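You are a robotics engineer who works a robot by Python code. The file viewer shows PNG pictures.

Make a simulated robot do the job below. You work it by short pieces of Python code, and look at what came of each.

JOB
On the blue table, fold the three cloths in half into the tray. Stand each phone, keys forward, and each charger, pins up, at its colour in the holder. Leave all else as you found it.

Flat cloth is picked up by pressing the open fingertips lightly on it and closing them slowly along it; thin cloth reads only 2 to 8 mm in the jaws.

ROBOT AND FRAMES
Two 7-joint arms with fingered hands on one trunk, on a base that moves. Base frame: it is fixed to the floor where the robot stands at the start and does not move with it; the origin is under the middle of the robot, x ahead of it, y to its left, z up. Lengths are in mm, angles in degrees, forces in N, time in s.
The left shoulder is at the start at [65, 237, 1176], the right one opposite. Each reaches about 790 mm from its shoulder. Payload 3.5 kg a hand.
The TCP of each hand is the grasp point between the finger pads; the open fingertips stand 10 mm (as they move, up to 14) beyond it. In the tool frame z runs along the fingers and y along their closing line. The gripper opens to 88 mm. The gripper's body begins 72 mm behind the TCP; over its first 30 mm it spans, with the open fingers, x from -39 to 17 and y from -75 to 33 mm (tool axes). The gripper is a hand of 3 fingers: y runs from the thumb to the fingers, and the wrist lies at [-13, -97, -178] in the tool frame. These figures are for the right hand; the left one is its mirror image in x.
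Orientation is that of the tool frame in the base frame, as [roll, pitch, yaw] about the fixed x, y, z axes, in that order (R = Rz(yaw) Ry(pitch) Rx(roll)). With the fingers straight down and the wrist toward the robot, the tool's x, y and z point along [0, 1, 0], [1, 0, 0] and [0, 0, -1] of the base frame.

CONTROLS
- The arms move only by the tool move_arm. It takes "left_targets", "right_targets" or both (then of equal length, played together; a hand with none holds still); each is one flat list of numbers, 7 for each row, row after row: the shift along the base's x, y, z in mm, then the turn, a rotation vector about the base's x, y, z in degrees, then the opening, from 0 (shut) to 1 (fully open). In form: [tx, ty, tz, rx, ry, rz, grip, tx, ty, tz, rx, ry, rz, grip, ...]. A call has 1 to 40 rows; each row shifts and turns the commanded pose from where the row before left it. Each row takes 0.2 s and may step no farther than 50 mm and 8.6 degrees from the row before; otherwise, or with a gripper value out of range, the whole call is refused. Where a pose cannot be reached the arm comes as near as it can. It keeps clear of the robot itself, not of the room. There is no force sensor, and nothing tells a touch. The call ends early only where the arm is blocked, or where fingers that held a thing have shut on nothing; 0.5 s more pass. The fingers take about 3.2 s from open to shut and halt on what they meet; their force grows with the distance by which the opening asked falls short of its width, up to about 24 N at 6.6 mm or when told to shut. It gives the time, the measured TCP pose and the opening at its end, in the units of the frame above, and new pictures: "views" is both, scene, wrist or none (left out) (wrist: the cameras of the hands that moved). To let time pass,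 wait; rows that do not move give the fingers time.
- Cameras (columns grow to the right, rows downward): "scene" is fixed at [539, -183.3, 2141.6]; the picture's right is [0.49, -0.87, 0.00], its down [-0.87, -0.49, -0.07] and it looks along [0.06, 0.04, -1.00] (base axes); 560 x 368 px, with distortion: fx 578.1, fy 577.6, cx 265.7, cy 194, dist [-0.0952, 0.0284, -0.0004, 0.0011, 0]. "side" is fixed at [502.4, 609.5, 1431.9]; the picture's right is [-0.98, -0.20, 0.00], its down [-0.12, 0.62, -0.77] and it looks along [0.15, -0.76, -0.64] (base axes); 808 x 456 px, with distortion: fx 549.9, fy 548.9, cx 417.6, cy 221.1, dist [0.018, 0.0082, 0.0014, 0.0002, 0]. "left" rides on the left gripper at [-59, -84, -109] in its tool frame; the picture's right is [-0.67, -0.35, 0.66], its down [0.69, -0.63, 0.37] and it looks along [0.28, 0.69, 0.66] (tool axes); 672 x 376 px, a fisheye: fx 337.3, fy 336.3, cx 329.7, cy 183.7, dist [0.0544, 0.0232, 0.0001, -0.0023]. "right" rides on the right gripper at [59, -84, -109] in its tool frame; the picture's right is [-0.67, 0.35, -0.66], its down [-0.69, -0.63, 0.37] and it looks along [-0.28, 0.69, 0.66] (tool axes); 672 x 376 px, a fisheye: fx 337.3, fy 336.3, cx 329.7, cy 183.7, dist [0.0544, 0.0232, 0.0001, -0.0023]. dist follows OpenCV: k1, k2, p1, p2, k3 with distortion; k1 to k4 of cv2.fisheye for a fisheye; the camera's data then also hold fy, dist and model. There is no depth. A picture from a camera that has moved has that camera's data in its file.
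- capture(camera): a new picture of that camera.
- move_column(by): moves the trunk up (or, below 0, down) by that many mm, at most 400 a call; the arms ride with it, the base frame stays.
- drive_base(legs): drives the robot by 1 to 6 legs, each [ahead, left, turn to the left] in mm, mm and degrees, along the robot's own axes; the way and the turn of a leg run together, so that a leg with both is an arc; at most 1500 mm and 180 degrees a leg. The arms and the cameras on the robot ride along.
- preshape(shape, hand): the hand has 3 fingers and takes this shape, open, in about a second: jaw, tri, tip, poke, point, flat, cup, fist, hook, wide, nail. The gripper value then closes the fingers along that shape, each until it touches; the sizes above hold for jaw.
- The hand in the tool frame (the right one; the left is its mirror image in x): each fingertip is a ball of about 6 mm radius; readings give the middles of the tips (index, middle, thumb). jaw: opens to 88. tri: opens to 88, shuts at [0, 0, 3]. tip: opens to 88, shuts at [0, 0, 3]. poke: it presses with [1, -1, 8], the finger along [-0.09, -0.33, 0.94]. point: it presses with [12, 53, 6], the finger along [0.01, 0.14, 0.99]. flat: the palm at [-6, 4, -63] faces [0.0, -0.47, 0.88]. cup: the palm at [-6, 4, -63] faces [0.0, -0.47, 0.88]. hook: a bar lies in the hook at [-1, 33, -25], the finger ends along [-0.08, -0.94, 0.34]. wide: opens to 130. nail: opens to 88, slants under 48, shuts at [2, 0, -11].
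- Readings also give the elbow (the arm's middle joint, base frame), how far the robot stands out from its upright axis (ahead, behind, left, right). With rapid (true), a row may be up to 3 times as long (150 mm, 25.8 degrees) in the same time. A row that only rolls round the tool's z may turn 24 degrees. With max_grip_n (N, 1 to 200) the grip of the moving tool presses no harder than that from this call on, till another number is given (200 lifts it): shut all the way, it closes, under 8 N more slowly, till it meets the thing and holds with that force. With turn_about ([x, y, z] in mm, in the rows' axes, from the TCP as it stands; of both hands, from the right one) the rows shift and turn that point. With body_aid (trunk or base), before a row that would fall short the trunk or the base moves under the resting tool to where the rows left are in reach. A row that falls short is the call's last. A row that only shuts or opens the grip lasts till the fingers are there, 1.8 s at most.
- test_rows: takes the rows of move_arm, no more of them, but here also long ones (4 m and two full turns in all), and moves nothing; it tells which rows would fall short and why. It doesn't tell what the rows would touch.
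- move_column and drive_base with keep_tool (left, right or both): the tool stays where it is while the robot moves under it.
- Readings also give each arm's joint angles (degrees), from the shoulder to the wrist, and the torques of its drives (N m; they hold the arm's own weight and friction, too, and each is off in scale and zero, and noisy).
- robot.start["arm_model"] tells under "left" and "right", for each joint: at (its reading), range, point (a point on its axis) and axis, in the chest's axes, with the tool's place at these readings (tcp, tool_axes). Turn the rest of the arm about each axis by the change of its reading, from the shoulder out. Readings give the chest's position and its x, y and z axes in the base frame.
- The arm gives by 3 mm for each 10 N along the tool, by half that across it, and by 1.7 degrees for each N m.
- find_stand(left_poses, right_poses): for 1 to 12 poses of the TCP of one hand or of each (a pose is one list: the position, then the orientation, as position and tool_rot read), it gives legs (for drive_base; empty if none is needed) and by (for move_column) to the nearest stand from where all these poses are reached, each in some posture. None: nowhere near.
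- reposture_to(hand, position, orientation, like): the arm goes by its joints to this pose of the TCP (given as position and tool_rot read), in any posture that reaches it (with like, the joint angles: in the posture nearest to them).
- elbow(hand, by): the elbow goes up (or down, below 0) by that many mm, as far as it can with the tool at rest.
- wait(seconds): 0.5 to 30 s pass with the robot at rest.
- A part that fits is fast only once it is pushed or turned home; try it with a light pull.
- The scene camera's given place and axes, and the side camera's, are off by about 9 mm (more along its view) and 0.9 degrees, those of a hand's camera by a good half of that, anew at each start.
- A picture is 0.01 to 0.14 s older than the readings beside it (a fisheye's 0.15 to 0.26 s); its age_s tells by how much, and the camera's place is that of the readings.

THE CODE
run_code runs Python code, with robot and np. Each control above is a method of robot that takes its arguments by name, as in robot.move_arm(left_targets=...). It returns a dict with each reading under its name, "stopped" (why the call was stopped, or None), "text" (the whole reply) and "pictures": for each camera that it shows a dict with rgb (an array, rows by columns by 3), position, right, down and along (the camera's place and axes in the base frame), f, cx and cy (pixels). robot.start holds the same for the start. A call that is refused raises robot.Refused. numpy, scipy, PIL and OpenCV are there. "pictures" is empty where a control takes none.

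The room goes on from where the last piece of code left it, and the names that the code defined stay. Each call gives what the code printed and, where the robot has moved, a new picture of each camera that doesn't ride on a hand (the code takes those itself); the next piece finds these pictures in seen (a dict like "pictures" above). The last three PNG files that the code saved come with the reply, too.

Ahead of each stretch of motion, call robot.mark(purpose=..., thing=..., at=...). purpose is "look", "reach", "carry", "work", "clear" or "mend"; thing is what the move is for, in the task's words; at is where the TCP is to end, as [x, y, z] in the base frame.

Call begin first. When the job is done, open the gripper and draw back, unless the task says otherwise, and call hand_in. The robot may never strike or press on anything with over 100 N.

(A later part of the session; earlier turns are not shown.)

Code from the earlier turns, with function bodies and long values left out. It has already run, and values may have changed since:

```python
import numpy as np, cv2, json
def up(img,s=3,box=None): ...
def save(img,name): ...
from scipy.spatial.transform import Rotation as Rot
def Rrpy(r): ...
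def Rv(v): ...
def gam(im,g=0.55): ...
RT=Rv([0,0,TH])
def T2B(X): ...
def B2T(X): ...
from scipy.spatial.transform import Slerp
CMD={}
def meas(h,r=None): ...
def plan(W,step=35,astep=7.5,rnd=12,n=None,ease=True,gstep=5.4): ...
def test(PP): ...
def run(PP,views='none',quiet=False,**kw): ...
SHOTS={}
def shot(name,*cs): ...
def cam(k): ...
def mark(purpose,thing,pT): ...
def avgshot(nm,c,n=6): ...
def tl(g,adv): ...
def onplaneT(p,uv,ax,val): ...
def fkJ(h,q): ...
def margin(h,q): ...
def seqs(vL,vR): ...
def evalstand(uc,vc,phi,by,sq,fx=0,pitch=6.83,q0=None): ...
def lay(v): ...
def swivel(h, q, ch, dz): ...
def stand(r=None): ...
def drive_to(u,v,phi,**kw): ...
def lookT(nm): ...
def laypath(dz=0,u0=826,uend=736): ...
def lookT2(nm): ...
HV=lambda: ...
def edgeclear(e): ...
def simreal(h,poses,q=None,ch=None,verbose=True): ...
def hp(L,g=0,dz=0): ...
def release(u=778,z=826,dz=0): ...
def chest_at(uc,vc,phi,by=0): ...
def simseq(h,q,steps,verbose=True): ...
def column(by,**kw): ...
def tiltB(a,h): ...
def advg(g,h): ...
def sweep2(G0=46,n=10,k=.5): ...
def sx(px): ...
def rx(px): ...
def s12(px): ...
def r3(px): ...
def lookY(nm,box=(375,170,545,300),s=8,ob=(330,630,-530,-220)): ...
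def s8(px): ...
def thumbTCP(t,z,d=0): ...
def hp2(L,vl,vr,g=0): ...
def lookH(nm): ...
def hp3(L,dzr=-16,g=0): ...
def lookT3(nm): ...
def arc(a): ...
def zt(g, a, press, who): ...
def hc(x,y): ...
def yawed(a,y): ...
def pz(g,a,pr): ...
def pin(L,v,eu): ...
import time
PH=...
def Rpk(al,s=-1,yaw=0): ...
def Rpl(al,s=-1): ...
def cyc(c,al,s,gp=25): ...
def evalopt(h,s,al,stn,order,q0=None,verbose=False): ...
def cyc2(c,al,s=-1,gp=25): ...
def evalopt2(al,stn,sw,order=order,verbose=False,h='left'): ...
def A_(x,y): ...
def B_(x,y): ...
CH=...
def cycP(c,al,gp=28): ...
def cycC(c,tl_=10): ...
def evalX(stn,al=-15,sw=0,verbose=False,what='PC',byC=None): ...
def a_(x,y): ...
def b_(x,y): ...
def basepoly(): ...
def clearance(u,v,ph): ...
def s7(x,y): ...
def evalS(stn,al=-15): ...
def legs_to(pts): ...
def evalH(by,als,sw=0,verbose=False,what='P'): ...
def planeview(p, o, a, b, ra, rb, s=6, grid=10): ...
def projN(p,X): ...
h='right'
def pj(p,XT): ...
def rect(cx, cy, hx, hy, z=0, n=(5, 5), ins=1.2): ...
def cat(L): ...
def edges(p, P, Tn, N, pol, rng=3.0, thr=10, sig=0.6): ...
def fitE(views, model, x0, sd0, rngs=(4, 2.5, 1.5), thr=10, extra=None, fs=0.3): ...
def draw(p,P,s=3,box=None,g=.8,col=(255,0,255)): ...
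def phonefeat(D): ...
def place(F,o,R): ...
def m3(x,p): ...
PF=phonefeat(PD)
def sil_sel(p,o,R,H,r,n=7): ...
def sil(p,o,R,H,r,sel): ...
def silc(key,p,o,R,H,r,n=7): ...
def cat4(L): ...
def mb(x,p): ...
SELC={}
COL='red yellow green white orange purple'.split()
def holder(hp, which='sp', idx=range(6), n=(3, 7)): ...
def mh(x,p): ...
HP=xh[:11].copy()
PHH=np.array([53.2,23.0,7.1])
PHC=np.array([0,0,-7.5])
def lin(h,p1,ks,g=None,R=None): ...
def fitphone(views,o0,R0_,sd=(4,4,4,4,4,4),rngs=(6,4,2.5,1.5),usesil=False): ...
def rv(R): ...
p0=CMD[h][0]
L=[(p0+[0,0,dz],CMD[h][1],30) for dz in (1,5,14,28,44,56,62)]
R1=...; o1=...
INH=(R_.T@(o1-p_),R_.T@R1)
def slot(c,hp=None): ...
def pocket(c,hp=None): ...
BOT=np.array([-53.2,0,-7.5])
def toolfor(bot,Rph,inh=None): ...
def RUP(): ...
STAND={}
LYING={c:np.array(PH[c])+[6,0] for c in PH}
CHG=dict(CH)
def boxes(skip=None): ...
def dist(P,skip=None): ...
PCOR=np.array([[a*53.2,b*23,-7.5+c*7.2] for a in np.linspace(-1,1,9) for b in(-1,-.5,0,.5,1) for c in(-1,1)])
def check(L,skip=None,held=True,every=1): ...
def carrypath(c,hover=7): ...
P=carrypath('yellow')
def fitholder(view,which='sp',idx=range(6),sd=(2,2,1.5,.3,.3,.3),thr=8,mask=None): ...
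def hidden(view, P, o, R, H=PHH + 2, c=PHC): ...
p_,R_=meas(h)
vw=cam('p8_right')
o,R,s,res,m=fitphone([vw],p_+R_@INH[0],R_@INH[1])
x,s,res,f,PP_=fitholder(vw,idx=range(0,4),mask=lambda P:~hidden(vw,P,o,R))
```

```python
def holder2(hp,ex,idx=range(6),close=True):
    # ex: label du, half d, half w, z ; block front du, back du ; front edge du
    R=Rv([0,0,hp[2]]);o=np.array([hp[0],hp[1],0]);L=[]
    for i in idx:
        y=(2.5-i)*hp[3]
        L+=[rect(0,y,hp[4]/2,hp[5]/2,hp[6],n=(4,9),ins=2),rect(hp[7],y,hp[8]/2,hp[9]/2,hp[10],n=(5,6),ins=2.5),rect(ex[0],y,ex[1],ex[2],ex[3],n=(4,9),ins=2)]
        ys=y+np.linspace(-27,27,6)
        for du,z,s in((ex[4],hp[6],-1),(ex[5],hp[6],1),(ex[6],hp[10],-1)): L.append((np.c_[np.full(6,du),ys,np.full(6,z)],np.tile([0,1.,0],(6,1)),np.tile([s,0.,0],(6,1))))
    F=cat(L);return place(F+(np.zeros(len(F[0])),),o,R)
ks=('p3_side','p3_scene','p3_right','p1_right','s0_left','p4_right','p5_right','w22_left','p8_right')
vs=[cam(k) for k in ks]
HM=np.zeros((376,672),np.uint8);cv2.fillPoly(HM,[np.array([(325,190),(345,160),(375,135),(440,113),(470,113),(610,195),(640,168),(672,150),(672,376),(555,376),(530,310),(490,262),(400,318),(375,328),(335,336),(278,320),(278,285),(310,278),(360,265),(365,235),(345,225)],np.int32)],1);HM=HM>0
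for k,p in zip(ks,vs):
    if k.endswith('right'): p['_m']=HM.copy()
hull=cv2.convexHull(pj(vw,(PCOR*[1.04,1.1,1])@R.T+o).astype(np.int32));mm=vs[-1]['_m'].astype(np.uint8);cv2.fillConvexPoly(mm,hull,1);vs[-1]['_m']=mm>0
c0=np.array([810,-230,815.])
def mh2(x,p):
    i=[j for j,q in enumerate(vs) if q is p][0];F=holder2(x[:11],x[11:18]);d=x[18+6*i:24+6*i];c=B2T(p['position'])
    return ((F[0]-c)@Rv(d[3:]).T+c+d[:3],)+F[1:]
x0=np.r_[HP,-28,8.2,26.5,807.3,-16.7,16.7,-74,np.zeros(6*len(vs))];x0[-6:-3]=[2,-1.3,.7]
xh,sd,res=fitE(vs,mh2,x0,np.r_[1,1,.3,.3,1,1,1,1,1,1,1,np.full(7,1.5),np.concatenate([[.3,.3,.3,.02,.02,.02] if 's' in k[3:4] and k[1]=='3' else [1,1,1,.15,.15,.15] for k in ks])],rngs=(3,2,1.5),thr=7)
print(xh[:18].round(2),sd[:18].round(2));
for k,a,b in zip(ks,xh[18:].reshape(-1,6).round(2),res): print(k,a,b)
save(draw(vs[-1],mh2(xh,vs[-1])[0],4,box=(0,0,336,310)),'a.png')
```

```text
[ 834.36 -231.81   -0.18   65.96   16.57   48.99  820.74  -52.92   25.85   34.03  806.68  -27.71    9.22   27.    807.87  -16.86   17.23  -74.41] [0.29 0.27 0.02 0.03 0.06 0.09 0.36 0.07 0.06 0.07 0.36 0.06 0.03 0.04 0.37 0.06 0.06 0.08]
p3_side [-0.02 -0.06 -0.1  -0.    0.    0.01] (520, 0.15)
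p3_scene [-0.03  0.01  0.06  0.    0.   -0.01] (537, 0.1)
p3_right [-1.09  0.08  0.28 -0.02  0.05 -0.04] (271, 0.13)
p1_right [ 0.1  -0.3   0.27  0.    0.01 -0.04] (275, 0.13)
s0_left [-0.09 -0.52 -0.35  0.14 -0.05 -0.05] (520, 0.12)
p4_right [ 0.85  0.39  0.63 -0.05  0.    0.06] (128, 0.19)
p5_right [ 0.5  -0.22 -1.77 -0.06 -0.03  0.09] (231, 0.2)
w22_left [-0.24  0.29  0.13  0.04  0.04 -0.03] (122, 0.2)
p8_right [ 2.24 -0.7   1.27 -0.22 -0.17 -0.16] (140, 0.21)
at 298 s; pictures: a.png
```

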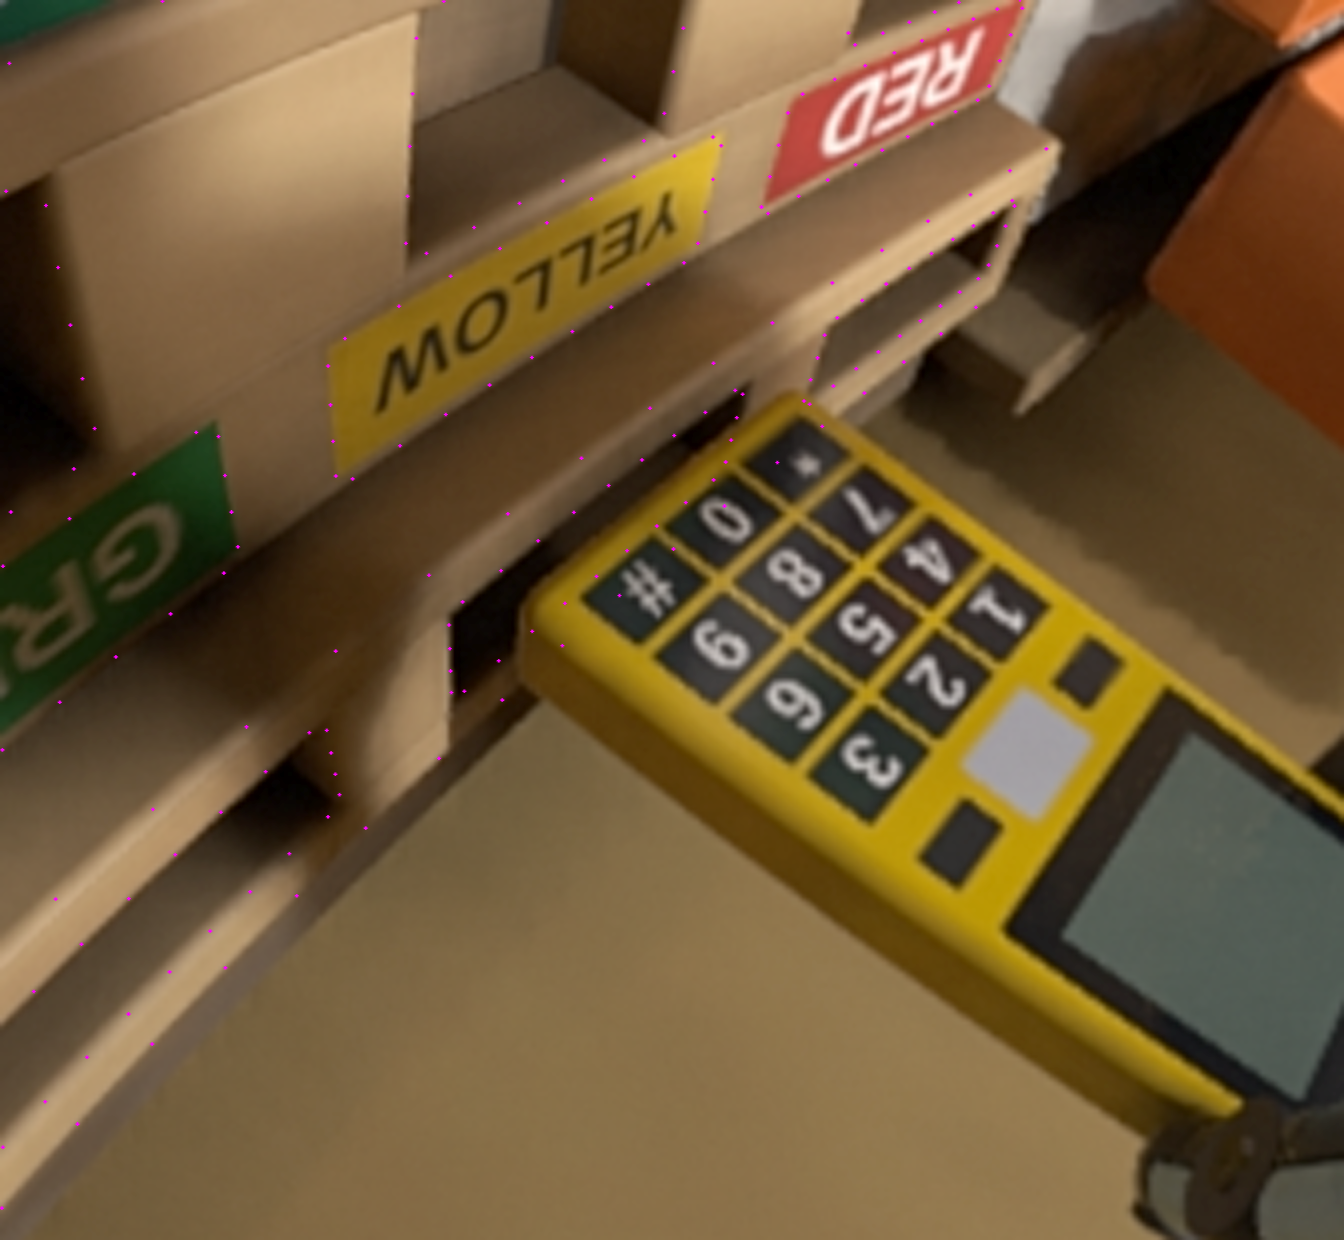

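```python
HP=xh[:11].copy();HX=xh[11:18].copy()
def maskview(p,pts=()):
    mm=HM.astype(np.uint8) if p['model']=='fisheye' else np.zeros(p['rgb'].shape[:2],np.uint8)
    for Q in pts:
        Q=np.array(Q);ok=(T2B(Q)-p['position'])@p['along']>10
        if ok.sum()>3: cv2.fillConvexPoly(mm,cv2.convexHull(pj(p,Q[ok]).round().astype(np.int32)),1)
    p['_m']=cv2.dilate(mm,np.ones((3,3),np.uint8))>0
def standpts(): return [PCOR*[1.02,1.1,1.2]@RUP().T+(slot(c)+[0,0,-34.7]-RUP()@BOT) for c in STAND]
def fitholder2(p,d0=(0,0,0),rngs=(6,4,2.5,1.5),sd=(2,2,2,.25,.25,.25)):
    F=holder2(HP,HX);c=B2T(p['position']);k=(np.linalg.norm(F[0]-c,axis=1)<330);F=tuple(a[k] for a in F)
    g=lambda d,P:(P-c)@Rv(d[3:]).T+c+d[:3]
    x,s,res=fitE([p],lambda d,p:(g(d,F[0]),)+F[1:],np.r_[d0,0,0,0],sd,rngs=rngs,thr=7)
    return x,s,res,(lambda P:g(x,np.array(P))),g(x,F[0])
DH=np.array([2.,-1,1])
def relfit(nm,c,pic=True):
    global INH
    p_,R_=meas(h);vw=cam(nm+'_right');maskview(vw)
    o,R,s,res,m=fitphone([vw],p_+R_@INH[0],R_@INH[1]);INH=(R_.T@(o-p_),R_.T@R)
    maskview(vw,[(PCOR*[1.03,1.08,1])@R.T+o]+standpts())
    x,s2,res2,f,Q=fitholder2(vw,DH)
    foot=o+R@BOT;sl=f(slot(c))
    print('foot',foot,'turn',rv(R@RUP().T),res,'| holder shift',x,res2,'slot seen',sl,'\n  -> slot-foot',sl-foot)
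    out=[]
    for k in('side','scene'):
        if nm+'_'+k not in SHOTS: continue
        v_=cam(nm+'_'+k);SELC.clear();d0=slot(c)-sl
        ms=lambda x,p:silc('x',p,o+x+R@PHC,R,PHH,1.8,n=4)
        xs,ss,rs=fitE([v_],ms,d0,(1.5,1.5,.5),rngs=(2,1.5,1.2),thr=14);print('  ',k,'slot-foot',slot(c)-foot-xs,ss,rs);out.append(slot(c)-foot-xs)
        if pic and k=='side': save(draw(v_,np.vstack([ms(xs,v_)[0],holder(HP,'s',[COL.index(c)])[0]]),9),'b.png')
    if pic: save(draw(vw,np.vstack([Q,m(vw)]),2,box=(0,0,672,376)),'a.png')
    return o,R,sl,out
o,R,sl,out=relfit('p8','yellow')
```

```text
foot [ 830.7  -132.52  828.36] turn [-0.41  2.38  0.34] [(91, 0.11)] | holder shift [ 2.18 -0.62  1.27 -0.24 -0.18 -0.19] [(141, 0.21)] slot seen [ 837.33 -134.17  822.06] 
  -> slot-foot [ 6.63 -1.65 -6.3 ]
   side slot-foot [ 4.89 -0.8  -6.67] [0.19 0.62 0.62] [(50, 0.16)]
   scene slot-foot [ 3.87 -1.53 -6.3 ] [0.27 0.25 0.5 ] [(52, 0.32)]
at 298 s; pictures: b.png, a.png
```

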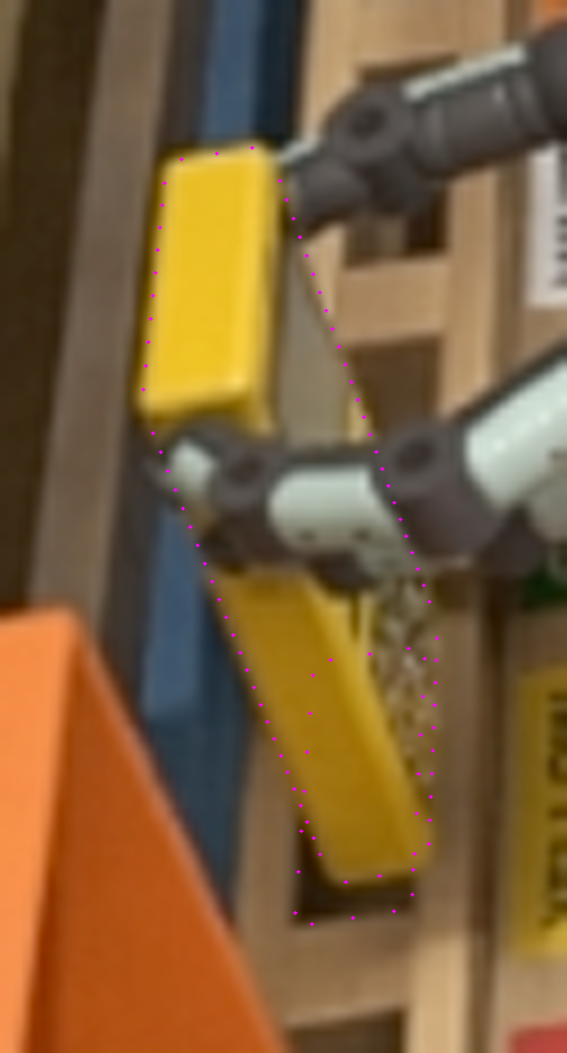

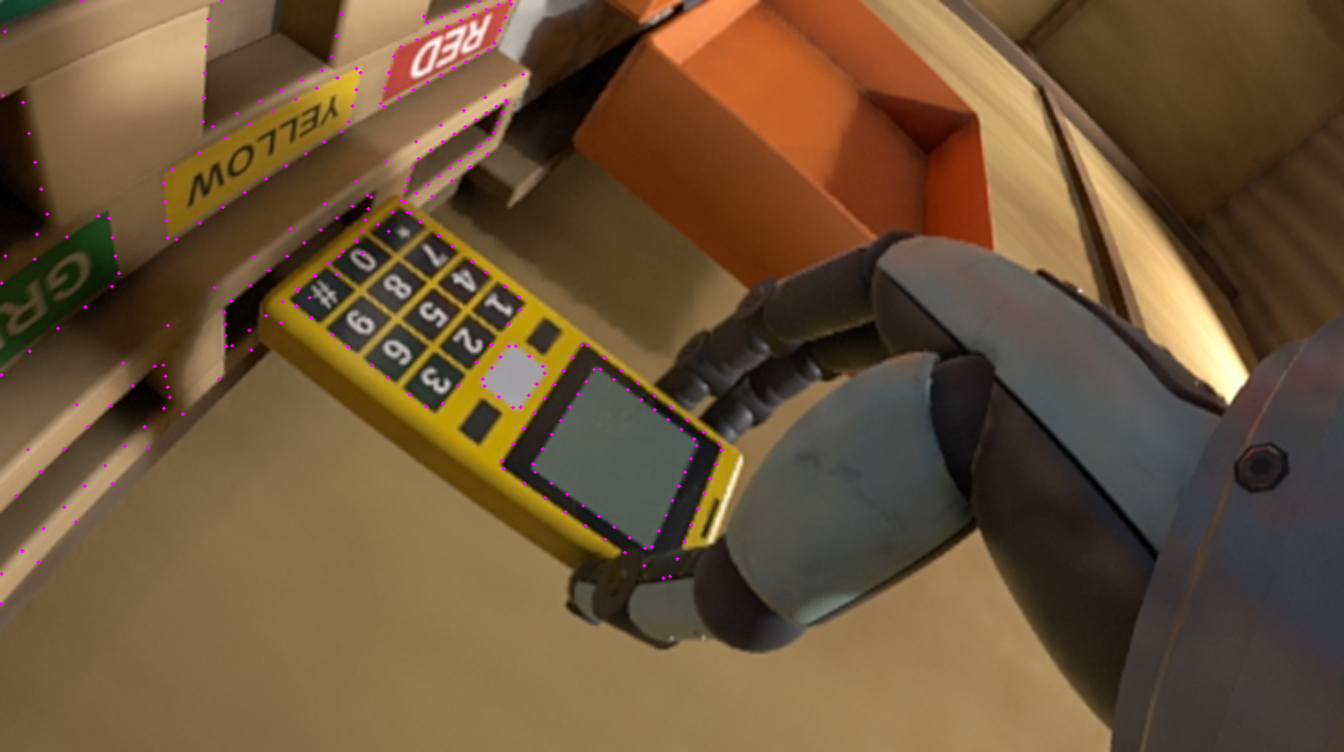

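```python
def corrected(o,R,d,Rw):
    # commanded tool pose after shifting the foot by d and turning the thing to Rw about its foot
    p0,R0_,g=CMD[h];foot=o+R@BOT;Q=Rw@R.T;return foot+d+Q@(p0-foot),Q@R0_,g
p1,R1,g=corrected(o,R,np.array([5.5,-1.3,-4.0]),RUP())
p0,R0_,_=CMD[h]
L=[((p0+p1)/2+[0,0,1],Slerp([0,1],Rot.from_matrix([R0_,R1]))(.6).as_matrix(),g),(p1,R1,g),(p1,R1,g)]
r=run({h:L})
avgshot('p9','right',2);avgshot('p9','side',6);avgshot('p9','scene',6)
o,R,sl,out=relfit('p9','yellow')
```

```text
right at [ 830.55 -132.37  912.8 ] err [-1.11  1.41  0.53] rot [-0.09 -0.1   0.22] open 35.6 elbow [ 416.08 -386.51  929.  ] q [22.7, 29.0, -1.0, 85.6, 38.9, -22.3, -81.7]
   tips [[6.0, 26.2, 3.7], [-9.1, 26.7, 2.8], [0.4, -27.4, 3.3]] tq [9.46, 5.58, 3.17, 5.36, 0.03, 0.8, 0.04]
t 299.3 chest [  88.88 -143.3  1176.7 ] travel [-253.0, 202.0]
foot [ 836.02 -133.51  823.79] turn [-0.21 -0.14 -0.12] [(91, 0.12)] | holder shift [ 0.26 -0.44 -0.28 -0.17 -0.53 -0.14] [(129, 0.26)] slot seen [ 835.64 -133.78  821.36] 
  -> slot-foot [-0.38 -0.27 -2.44]
   side slot-foot [ 0.02 -0.43 -2.86] [0.19 0.64 0.66] [(54, 0.25)]
   scene slot-foot [-0.88 -1.28 -2.43] [0.28 0.25 0.5 ] [(39, 0.14)]
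at 299 s; pictures: scene, side, b.png, a.png
```

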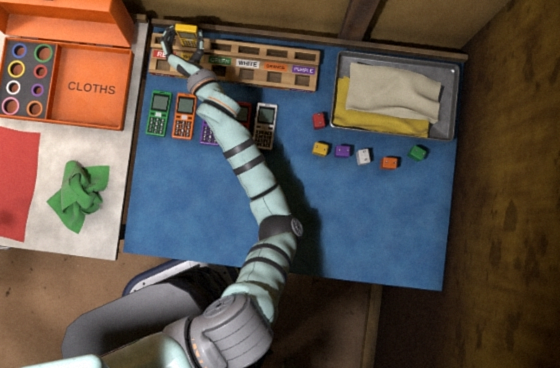

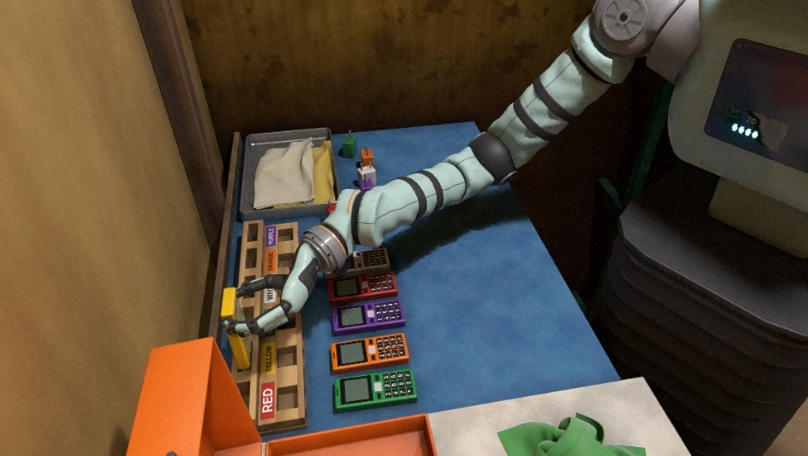

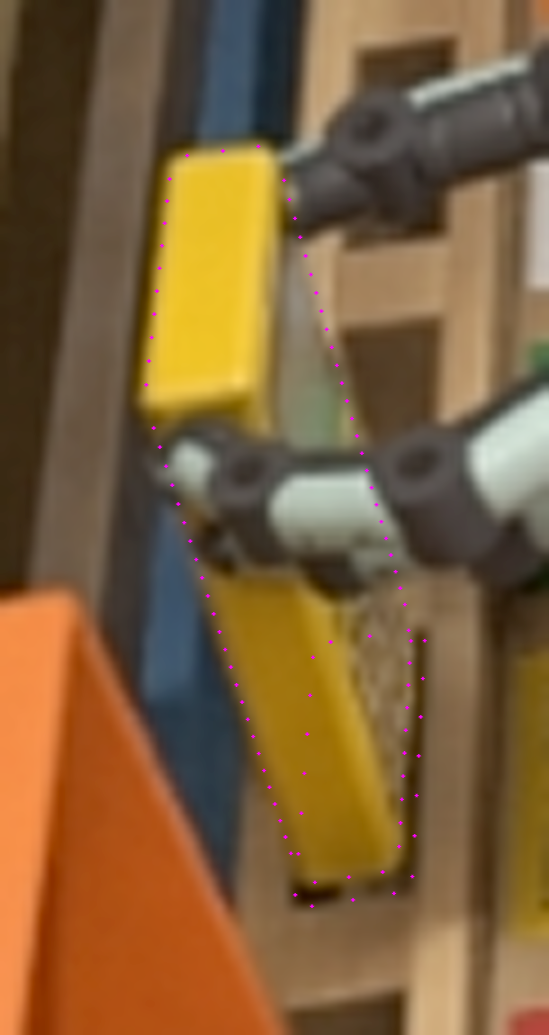

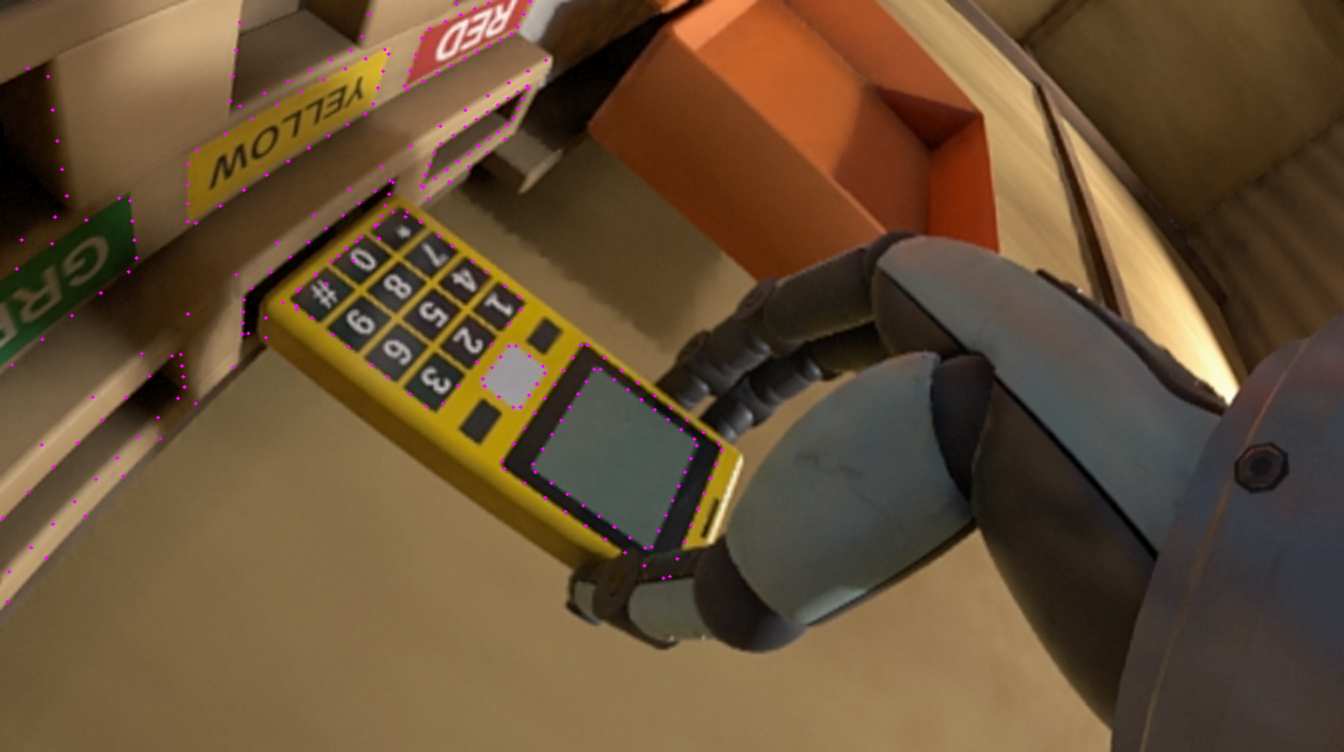

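```python
def inhand(nm,pic=False):
    avgshot(nm,'right',1);p_,R_=meas(h);vw=cam(nm+'_right');maskview(vw,[np.array([[u,v,z] for u in(818,852) for v in(-430,-34) for z in(780,821)])] if False else [])
    F=place(PF,p_+R_@INH[0],R_@INH[1]);k=F[0][:,2]>824
    def m(x,p): return place(tuple(a[k] for a in PF),p_+R_@INH[0]+x[:3],Rv(x[3:])@R_@INH[1])
    x,s,res=fitE([vw],m,np.zeros(6),(4,4,4,4,4,4),rngs=(6,4,2.5,1.5))
    o=p_+R_@INH[0]+x[:3];R=Rv(x[3:])@R_@INH[1]
    print('moved in hand',x.round(2),res,'foot',o+R@BOT,'turn',rv(R@RUP().T))
    if pic: save(draw(vw,m(x,vw)[0],2,box=(0,0,672,376)),'a.png')
    return o,R,x
p0=CMD[h][0]
r=run({h:[(p0+d,CMD[h][1],30) for d in([-.1,-.4,-2],[-.2,-.5,-6],[-.2,-.5,-11])]})
o,R,x=inhand('p10',True)
```

```text
right at [ 830.23 -132.88  902.2 ] err [-1.23  1.4   0.93] rot [ 0.01 -0.1   0.02] open 35.6 elbow [ 414.77 -387.04  929.  ] q [22.4, 29.1, -2.0, 84.2, 38.8, -19.9, -82.5]
   tips [[6.0, 26.2, 3.7], [-9.1, 26.7, 2.8], [0.4, -27.4, 3.3]] tq [9.28, 5.33, 3.2, 5.81, 0.04, 0.71, 0.09]
t 300.3 chest [  88.98 -143.34 1176.7 ] travel [-253.0, 202.0]
moved in hand [-0.15 -0.22  0.03 -0.18  0.19  0.1 ] [(81, 0.11)] foot [ 835.38 -134.27  813.2 ] turn [-0.29  0.04 -0.22]
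at 300 s; pictures: scene, side, a.png
```

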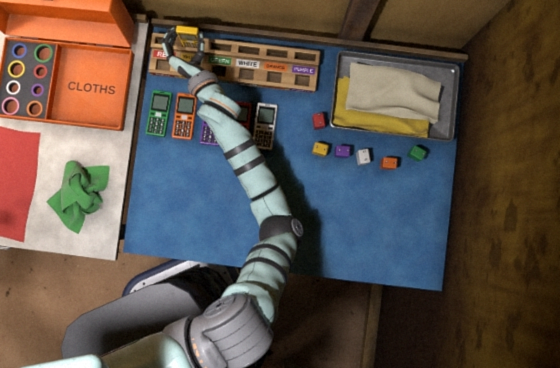

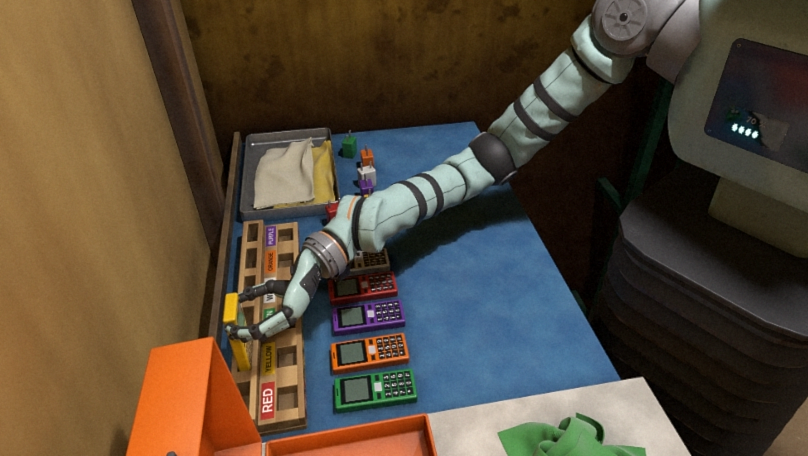

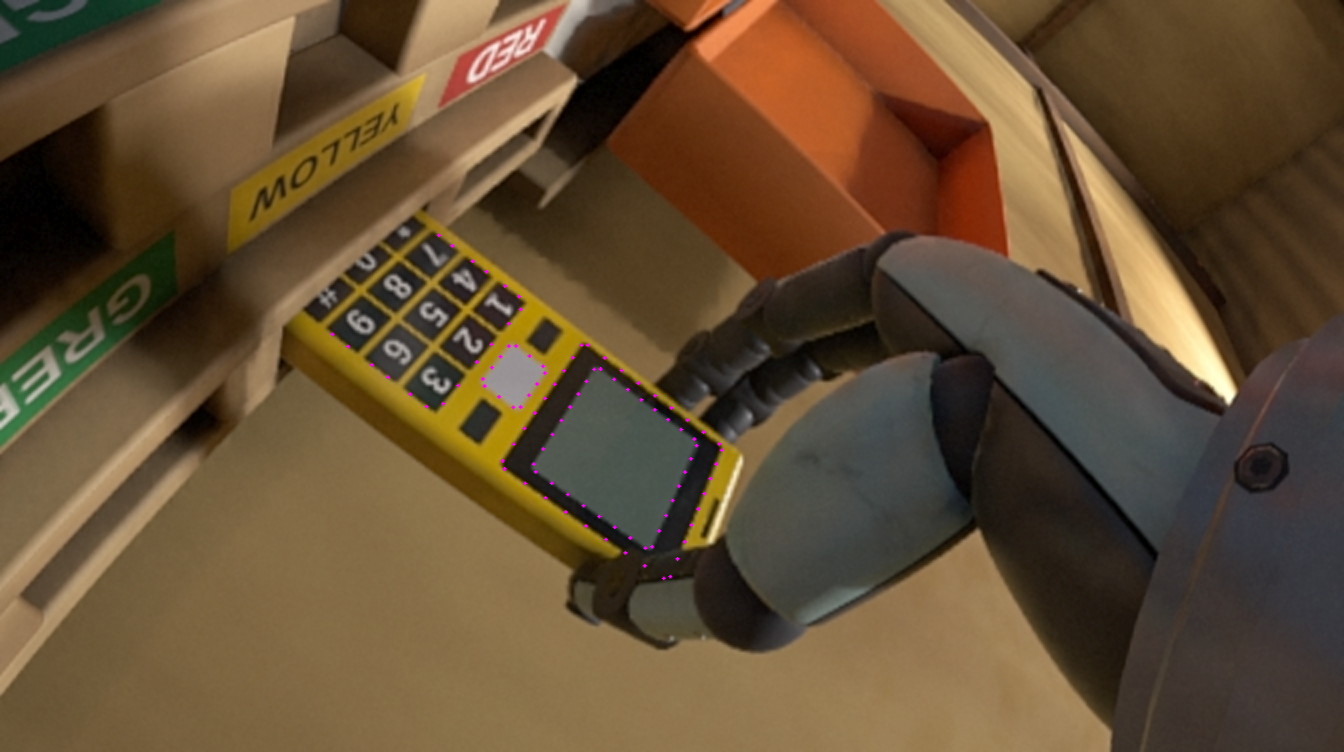

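```python
vw=cam('p8_right');q=((560.5)/4-.5,(70.5)/4-.5)
a=onplaneT(vw,q,0,pocket('yellow')[0]+12.9+2.6);b=onplaneT(vw,q,1,pocket('yellow')[1]+17-1.0);print(a,b)
si=cam('p3_side');print(onplaneT(si,((400+.5)/6-.5+0,0),1,0) if False else '')
p0=CMD[h][0];dz=813.2-787.3
r=run({h:[(p0+[0,0,-dz*k],CMD[h][1],30) for k in(.2,.5,.75,.92,1)]})
o,R,x=inhand('p11',True)
```

```text
[ 797.25 -118.11  793.68] [ 798.49 -116.7   792.4 ]

right at [ 829.86 -132.73  878.9 ] err [-1.6   1.55  3.53] rot [ 0.21 -0.31  0.1 ] open 35.6 elbow [ 416.23 -388.74  930.  ] q [22.5, 29.7, -5.1, 79.6, 38.5, -13.4, -84.4]
   tips [[4.7, 26.0, 4.7], [-9.8, 26.4, 3.3], [-0.9, -27.2, 1.8]] tq [6.58, 4.69, 1.06, 2.19, 0.23, -0.59, 0.14]
t 301.6 chest [  87.11 -143.65 1176.8 ] travel [-253.0, 202.0]
moved in hand [-0.12 -0.17  0.8  -0.35  0.16  0.16] [(72, 0.12)] foot [ 835.4  -133.9   790.69] turn [-0.27 -0.2  -0.09]
at 302 s; pictures: scene, side, a.png
```

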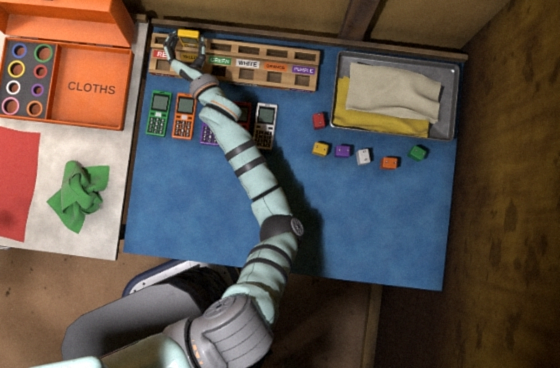

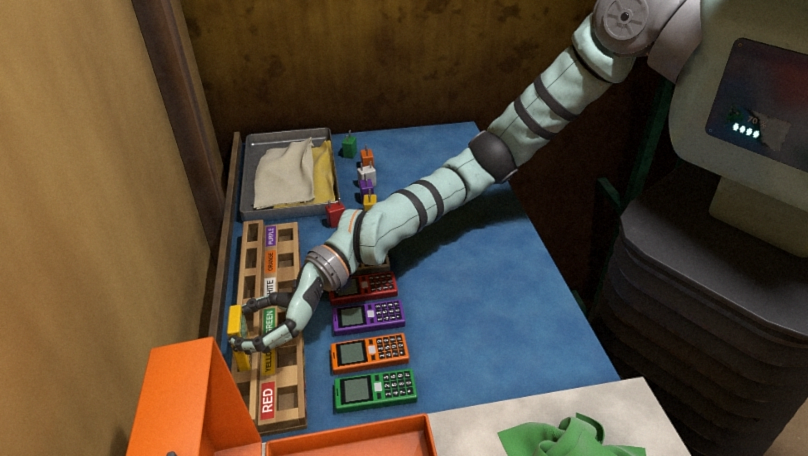

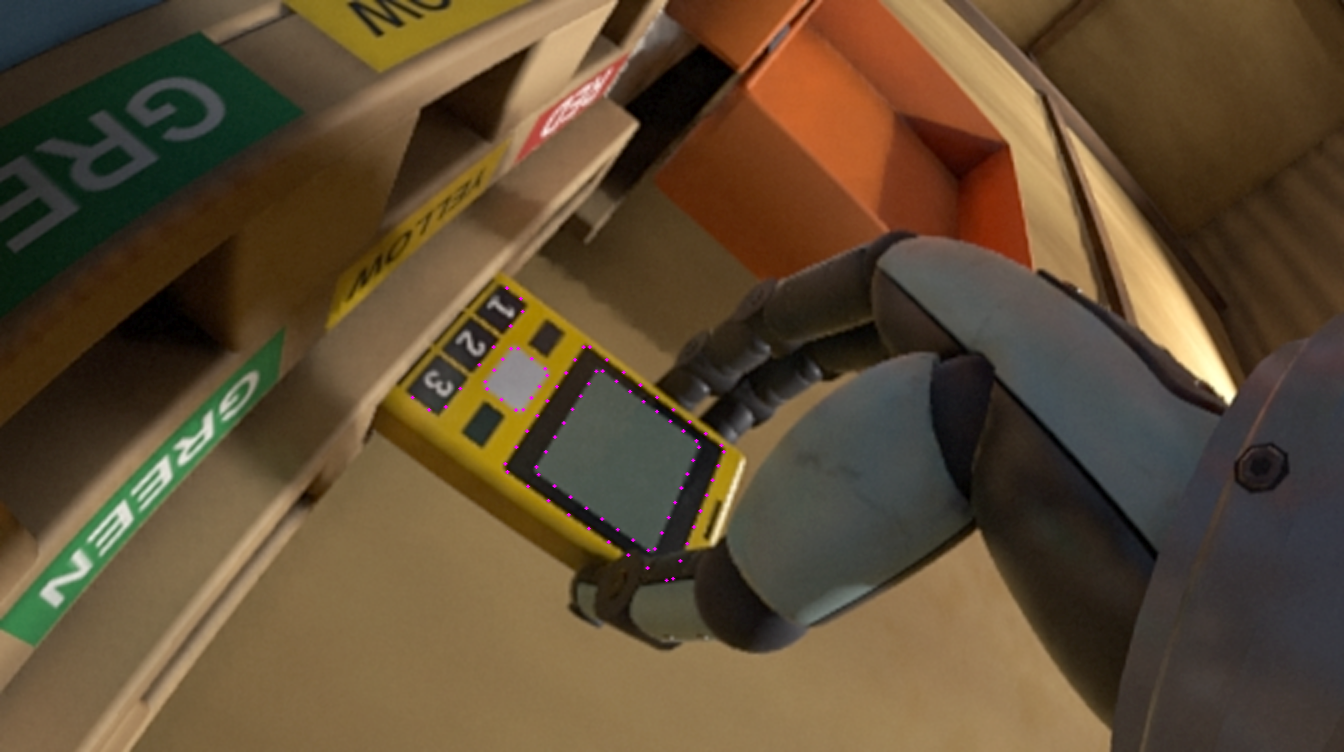

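```python
st=robot.start
ims=[]
for hh in('left','right'):
    p_=B2T(st[hh+'_position']);R_=RT.T@Rrpy(st[hh+'_tool_rot'])
    ims.append(planeview(cam('s0_side'),p_+R_[:,0]*(9 if hh=='left' else 5),R_[:,1],R_[:,2],(10,80),(-60,20),s=8,grid=5))
save(np.hstack(ims),'a.png')
p_,R_=meas('right');avgshot('p11','side',4);avgshot('p11','scene',4)
save(np.hstack([planeview(cam('p11_side'),p_+R_[:,0]*-9,R_[:,1],R_[:,2],(0,70),(-60,20),s=8,grid=5),planeview(cam('p11_scene'),p_+R_[:,0]*-9,R_[:,1],R_[:,2],(0,70),(-60,20),s=8,grid=5)]),'b.png')
p_=B2T(st['right_position']);R_=RT.T@Rrpy(st['right_tool_rot'])
im1=planeview(cam('s0_right'),p_+R_[:,0]*5,R_[:,1],R_[:,2],(10,80),(-60,20),s=8,grid=5)
p_=np.array([714.74,-389.28,849.8]);R_=Rpk(-10,1,1.8)
im2=planeview(cam('p4_right'),p_+R_[:,0]*5,R_[:,1],R_[:,2],(0,70),(-60,20),s=8,grid=5)
save(gam(np.hstack([im1,im2]),.75),'c.png')
```

```text
at 302 s; pictures: a.png, b.png, c.png
```

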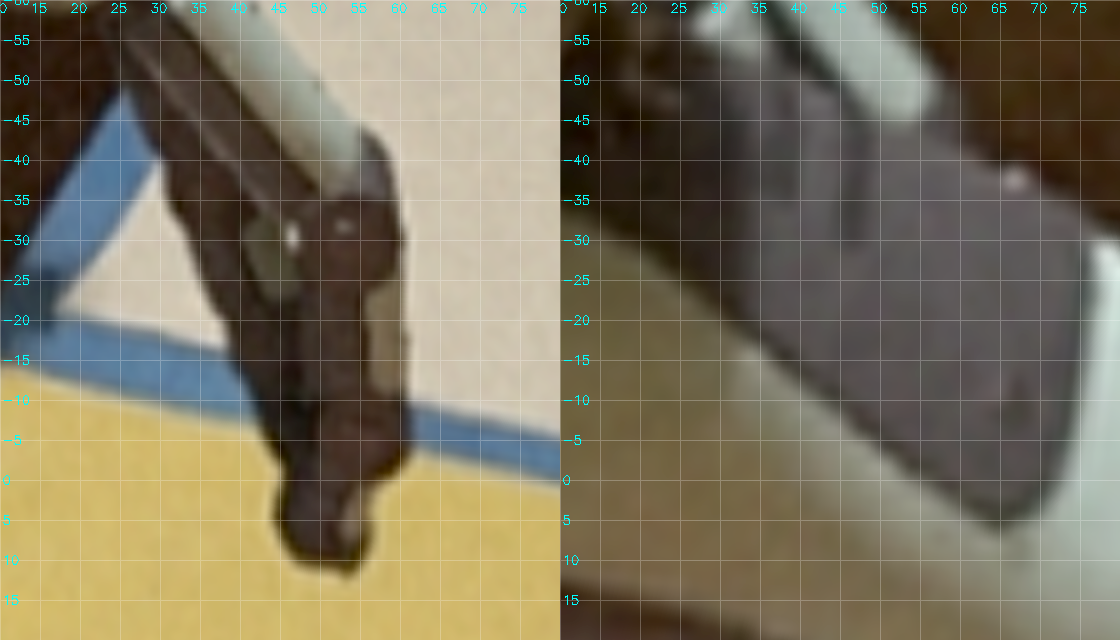

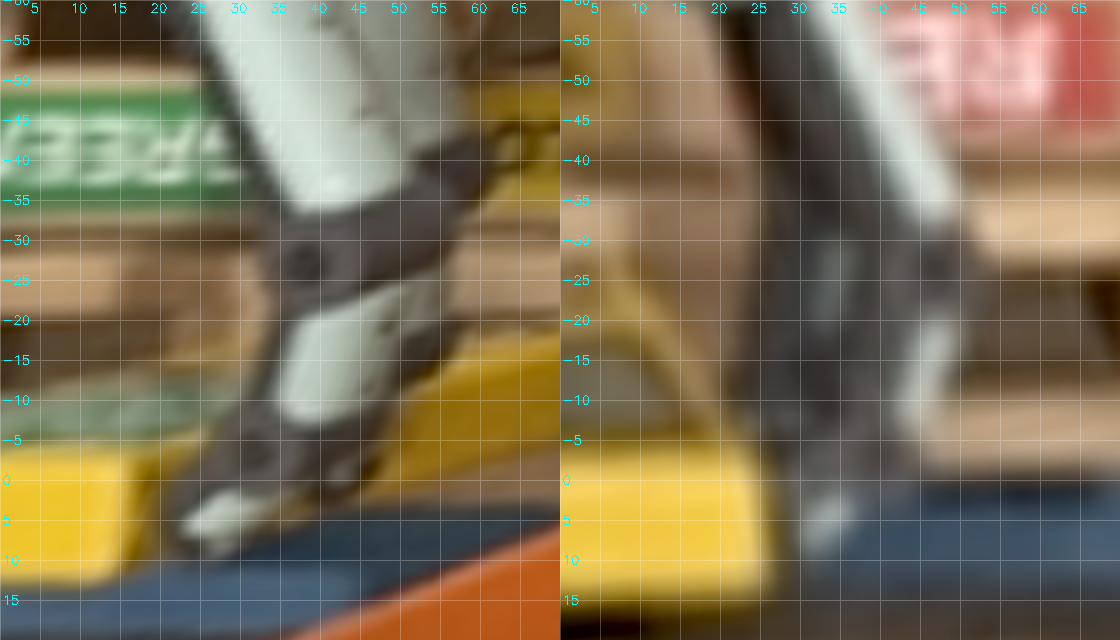

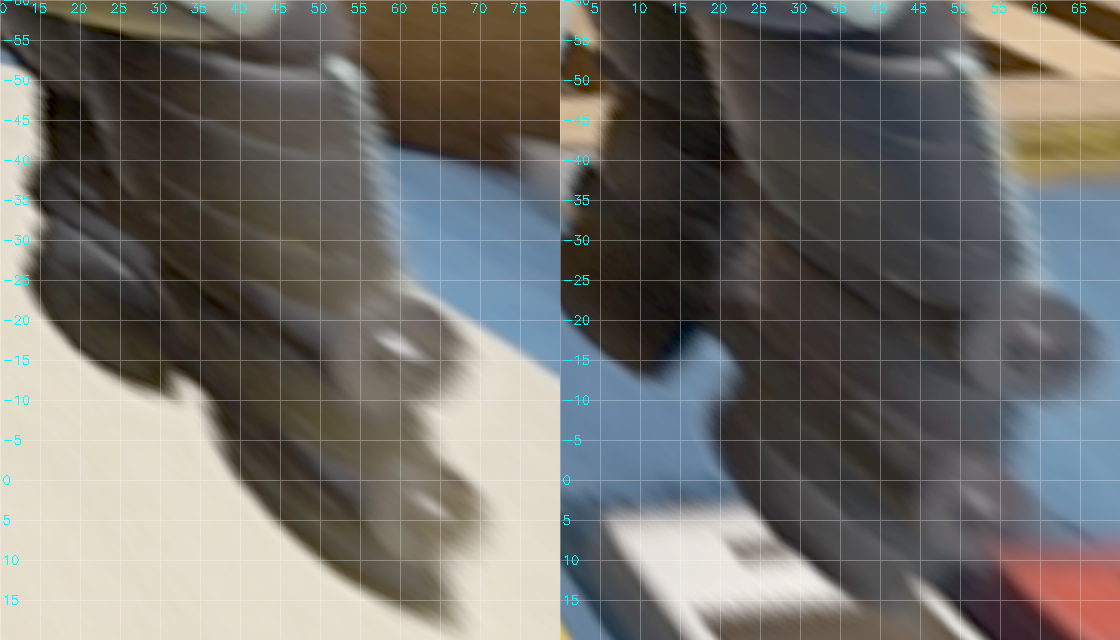

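```python
PP0={}
vw=cam('p4_right');maskview(vw)
for c,(u,v) in LYING.items():
    if c=='yellow': continue
    def m(x,p): return place(PF,np.array([x[0],x[1],794.5]),Rv([0,0,x[2]]))
    x,s,res=fitE([cam('p3_side'),cam('p3_scene')],m,[u,v,0],[3,3,2],rngs=(2,1.5,1.2));PP0[c]=x+[.5,.6,0];print(c,x.round(2),s.round(2),res)
def handpts(g):
    y=g/2+5.5;return np.array([[x_,yy,z] for x_ in(-16,0,12) for yy,z in((y,9),(y-6,3),(y+11,-4),(max(y+12,48),-28),(33,-75))]+[[x_,yy,z] for x_ in(-9,9) for yy,z in((-y,9),(-y+8,2),(-y-13,-12),(-y-14,-45))]+[[x_,yy,-85] for x_ in(-39,17) for yy in(-75,-30)],float)
def check(L,skip=None,held=True,every=1,verbose=True):
    o=simreal(h,L,verbose=False);out=[]
    for (p,R,g),(q,e,Pp) in list(zip(L,o))[::-1][::every][::-1]:
        ph=dist((PCOR@INH[1].T+INH[0])@R.T+p,skip) if held else ''
        if verbose: print(np.round(p),round(g),'e',round(e),'d',round(np.linalg.norm(Pp[5]-Pp[1])),'m',round(margin(h,q)),'el',Pp[3].round(),'obj',ph,'hand',dist(handpts(max(g,41) if held else g)@R.T+p,skip),'cam',dist((p+R@[59,-84,-109])[None],skip))
def pickpose(c,gp,al,g,z=792.6,asym=True):
    u,v,yw=PP0[c];Rz=Rv([0,0,yw]);dy=(23+5.6-(g/2+5.5)) if asym else 0
    return np.array([u,v,z])+Rz@[gp,dy,0],Rpk(al,1,yw)
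def leave(nxt,g,up=2.5,hover=28,dv=0):
    p0,R0_,_=CMD[h];pt,Rt=nxt
    L=[(p0+[0,dv*.3,up*.8],R0_,37),(p0+[0,dv*.7,up],R0_,43),(p0+[0,dv,up],R0_,48.5),(p0+[-3,dv,up+.5],R0_,49),(p0+[-12,dv,up+2],R0_,49)]
    keep=CMD[h];CMD[h]=L[-1];Rm=Slerp([0,1],Rot.from_matrix([R0_,Rt]))
    W=[(p0+[-34,dv,up+8],Rm(.03).as_matrix(),50),((.5*(p0[0]-34+pt[0]),.5*(p0[1]+pt[1]),max(885,p0[2]+12)),Rm(.5).as_matrix(),.5*(50+g)),(pt+[0,0,hover+22],Rm(.97).as_matrix(),g),(pt+[0,0,hover],Rt,g)]
    L2=plan({h:W},step=[20,36,36,16],astep=7.5)[h];CMD[h]=keep
    return L+L2[1:]+[L2[-1]]
STAND['yellow']=1;LYING.pop('yellow')
nx=pickpose('white',27,-7,80);L=leave(nx,80);check(L,held=False);test({h:L})
```

```text
green [668.28 -68.42  -2.25] [0.06 0.07 0.13] [(108, 0.12), (96, 0.15)]
orange [ 668.23 -130.56   -0.17] [0.06 0.07 0.13] [(109, 0.12), (107, 0.16)]
purple [ 661.29 -197.99   -0.98] [0.07 0.09 0.16] [(105, 0.15), (95, 0.19)]
red [ 662.83 -260.98    0.08] [0.07 0.1  0.18] [(95, 0.16), (91, 0.17)]
white [ 667.9  -322.48   -0.13] [0.07 0.11 0.19] [(98, 0.12), (96, 0.23)]
[ 831. -134.  877.] 37 e 0 d 492 m 53 el [ 418. -388.  933.] obj  hand (0, 'st_yellow') cam (44, 'purple')
[ 831. -134.  878.] 43 e 0 d 492 m 53 el [ 419. -388.  933.] obj  hand (0, 'st_yellow') cam (44, 'purple')
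[ 831. -134.  878.] 48 e 0 d 492 m 53 el [ 419. -388.  933.] obj  hand (0, 'st_yellow') cam (44, 'purple')
[ 828. -134.  878.] 49 e 0 d 490 m 53 el [ 415. -388.  931.] obj  hand (0, 'st_yellow') cam (45, 'purple')
[ 819. -134.  880.] 49 e 0 d 482 m 51 el [ 406. -388.  924.] obj  hand (2, 'st_yellow') cam (46, 'purple')
[ 798. -140.  885.] 50 e 0 d 457 m 49 el [ 388. -390.  914.] obj  hand (16, 'st_yellow') cam (61, 'purple')
[ 787. -155.  886.] 53 e 0 d 442 m 50 el [ 385. -402.  916.] obj  hand (25, 'st_yellow') cam (76, 'red')
[ 778. -174.  886.] 56 e 0 d 432 m 47 el [ 389. -419.  924.] obj  hand (32, 'st_yellow') cam (92, 'red')
[ 769. -192.  887.] 58 e 0 d 426 m 45 el [ 396. -439.  936.] obj  hand (41, 'st_yellow') cam (108, 'red')
[ 759. -211.  887.] 61 e 0 d 424 m 45 el [ 404. -460.  952.] obj  hand (52, 'st_yellow') cam (124, 'white')
[ 750. -229.  887.] 64 e 0 d 427 m 46 el [ 412. -479.  971.] obj  hand (66, 'front') cam (139, 'white')
[ 741. -248.  882.] 67 e 0 d 435 m 48 el [ 418. -495.  989.] obj  hand (66, 'front') cam (149, 'white')
[ 731. -267.  874.] 69 e 0 d 447 m 51 el [ 423. -506. 1005.] obj  hand (64, 'front') cam (142, 'ch_red')
[ 722. -285.  866.] 72 e 0 d 461 m 56 el [ 428. -514. 1019.] obj  hand (58, 'front') cam (135, 'ch_yellow')
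[ 713. -304.  858.] 75 e 0 d 477 m 51 el [ 433. -518. 1031.] obj  hand (52, 'red') cam (129, 'ch_yellow')
[ 704. -322.  850.] 78 e 0 d 495 m 42 el [ 440. -518. 1041.] obj  hand (45, 'red') cam (123, 'ch_yellow')
[ 697. -336.  839.] 80 e 0 d 512 m 36 el [ 447. -514. 1045.] obj  hand (35, 'red') cam (116, 'ch_yellow')
[ 695. -339.  827.] 80 e 0 d 522 m 35 el [ 451. -506. 1042.] obj  hand (22, 'white') cam (105, 'ch_yellow')
[ 695. -339.  821.] 80 e 0 d 526 m 35 el [ 453. -503. 1039.] obj  hand (16, 'white') cam (100, 'ch_yellow')
[ 695. -339.  821.] 80 e 0 d 526 m 35 el [ 453. -503. 1039.] obj  hand (16, 'white') cam (100, 'ch_yellow')
TEST 20 rows: ['every row is in reach']
at 302 s; pictures: scene, side
```

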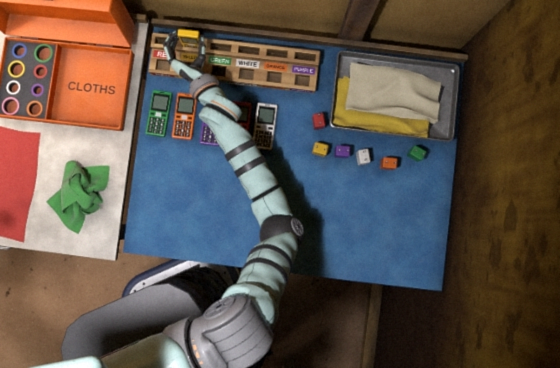

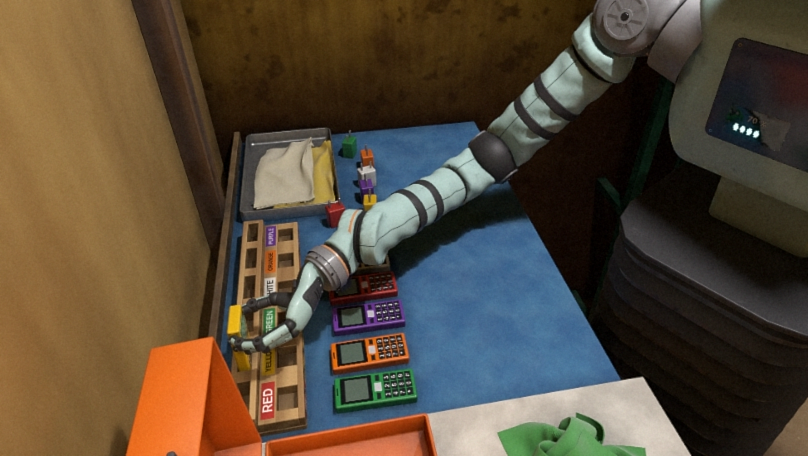

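```python
def leave(nxt,g,up=2.5,hover=28,dv=0,go=53):
    p0,R0_,_=CMD[h];pt,Rt=nxt
    L=[(p0+[0,dv*.3,up*.8],R0_,39),(p0+[0,dv*.7,up],R0_,44.5),(p0+[0,dv,up],R0_,50),(p0+[-1.5,dv,up+.3],R0_,go),(p0+[-10,dv,up+1.5],R0_,go)]
    keep=CMD[h];CMD[h]=L[-1];Rm=Slerp([0,1],Rot.from_matrix([R0_,Rt]))
    W=[(p0+[-34,dv,up+8],Rm(.03).as_matrix(),go),((.5*(p0[0]-34+pt[0]),.5*(p0[1]+pt[1]),max(885,p0[2]+12)),Rm(.5).as_matrix(),.5*(go+g)),(pt+[0,0,hover+22],Rm(.97).as_matrix(),g),(pt+[0,0,hover],Rt,g)]
    L2=plan({h:W},step=[16,36,36,16],astep=7.5)[h];CMD[h]=keep
    return L+L2[1:]+[L2[-1]]
def prelook(nm,c,nb=None):
    avgshot(nm,'right',2);vw=cam(nm+'_right');maskview(vw);out={}
    for k in [c]+([nb] if nb else []):
        u,v,yw=PP0[k];o,R,s,res,m=fitphone([vw],np.array([u,v,794.5]),Rv([0,0,yw]),sd=(3,3,1.5,.3,.3,2),rngs=(5,3,2,1.5));print(k,o,rv(R),res);out[k]=(o,R)
    save(gam(up(SHOTS[nm+'_right']['rgb'],2),.8),'a.png');return out
L=leave(nx,80)
mark('clear','yellow phone',tuple(L[5][0]));r=run({h:L[:6]},quiet=True) if False else None
mark('reach','white phone',tuple(nx[0]))
r=run({h:L})
seenp=prelook('p12','white','red')
```

```text
right at [ 694.82 -337.91  821.  ] err [-0.54  0.93  0.4 ] rot [ 0.2 -0.1 -0.2] open 80.8 elbow [ 445.54 -497.47 1019.  ] q [18.7, 56.9, 0.2, 67.4, 124.3, -101.3, -41.3]
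   tips [[5.3, 46.8, 4.0], [-8.8, 45.3, 3.5], [0.2, -46.6, 1.3]] tq [7.1, 10.83, 4.91, 3.13, 0.26, 0.33, 0.06]
t 306.2 chest [  89.15 -143.96 1176.2 ] travel [-253.0, 202.0]
white [ 669.2  -315.48  790.79] [-0.12  0.02  0.88] [(10, 0.13)]
red [ 663.46 -261.58  791.64] [-0.21 -0.16  0.35] [(79, 0.07)]
at 306 s; pictures: scene, side, a.png
```

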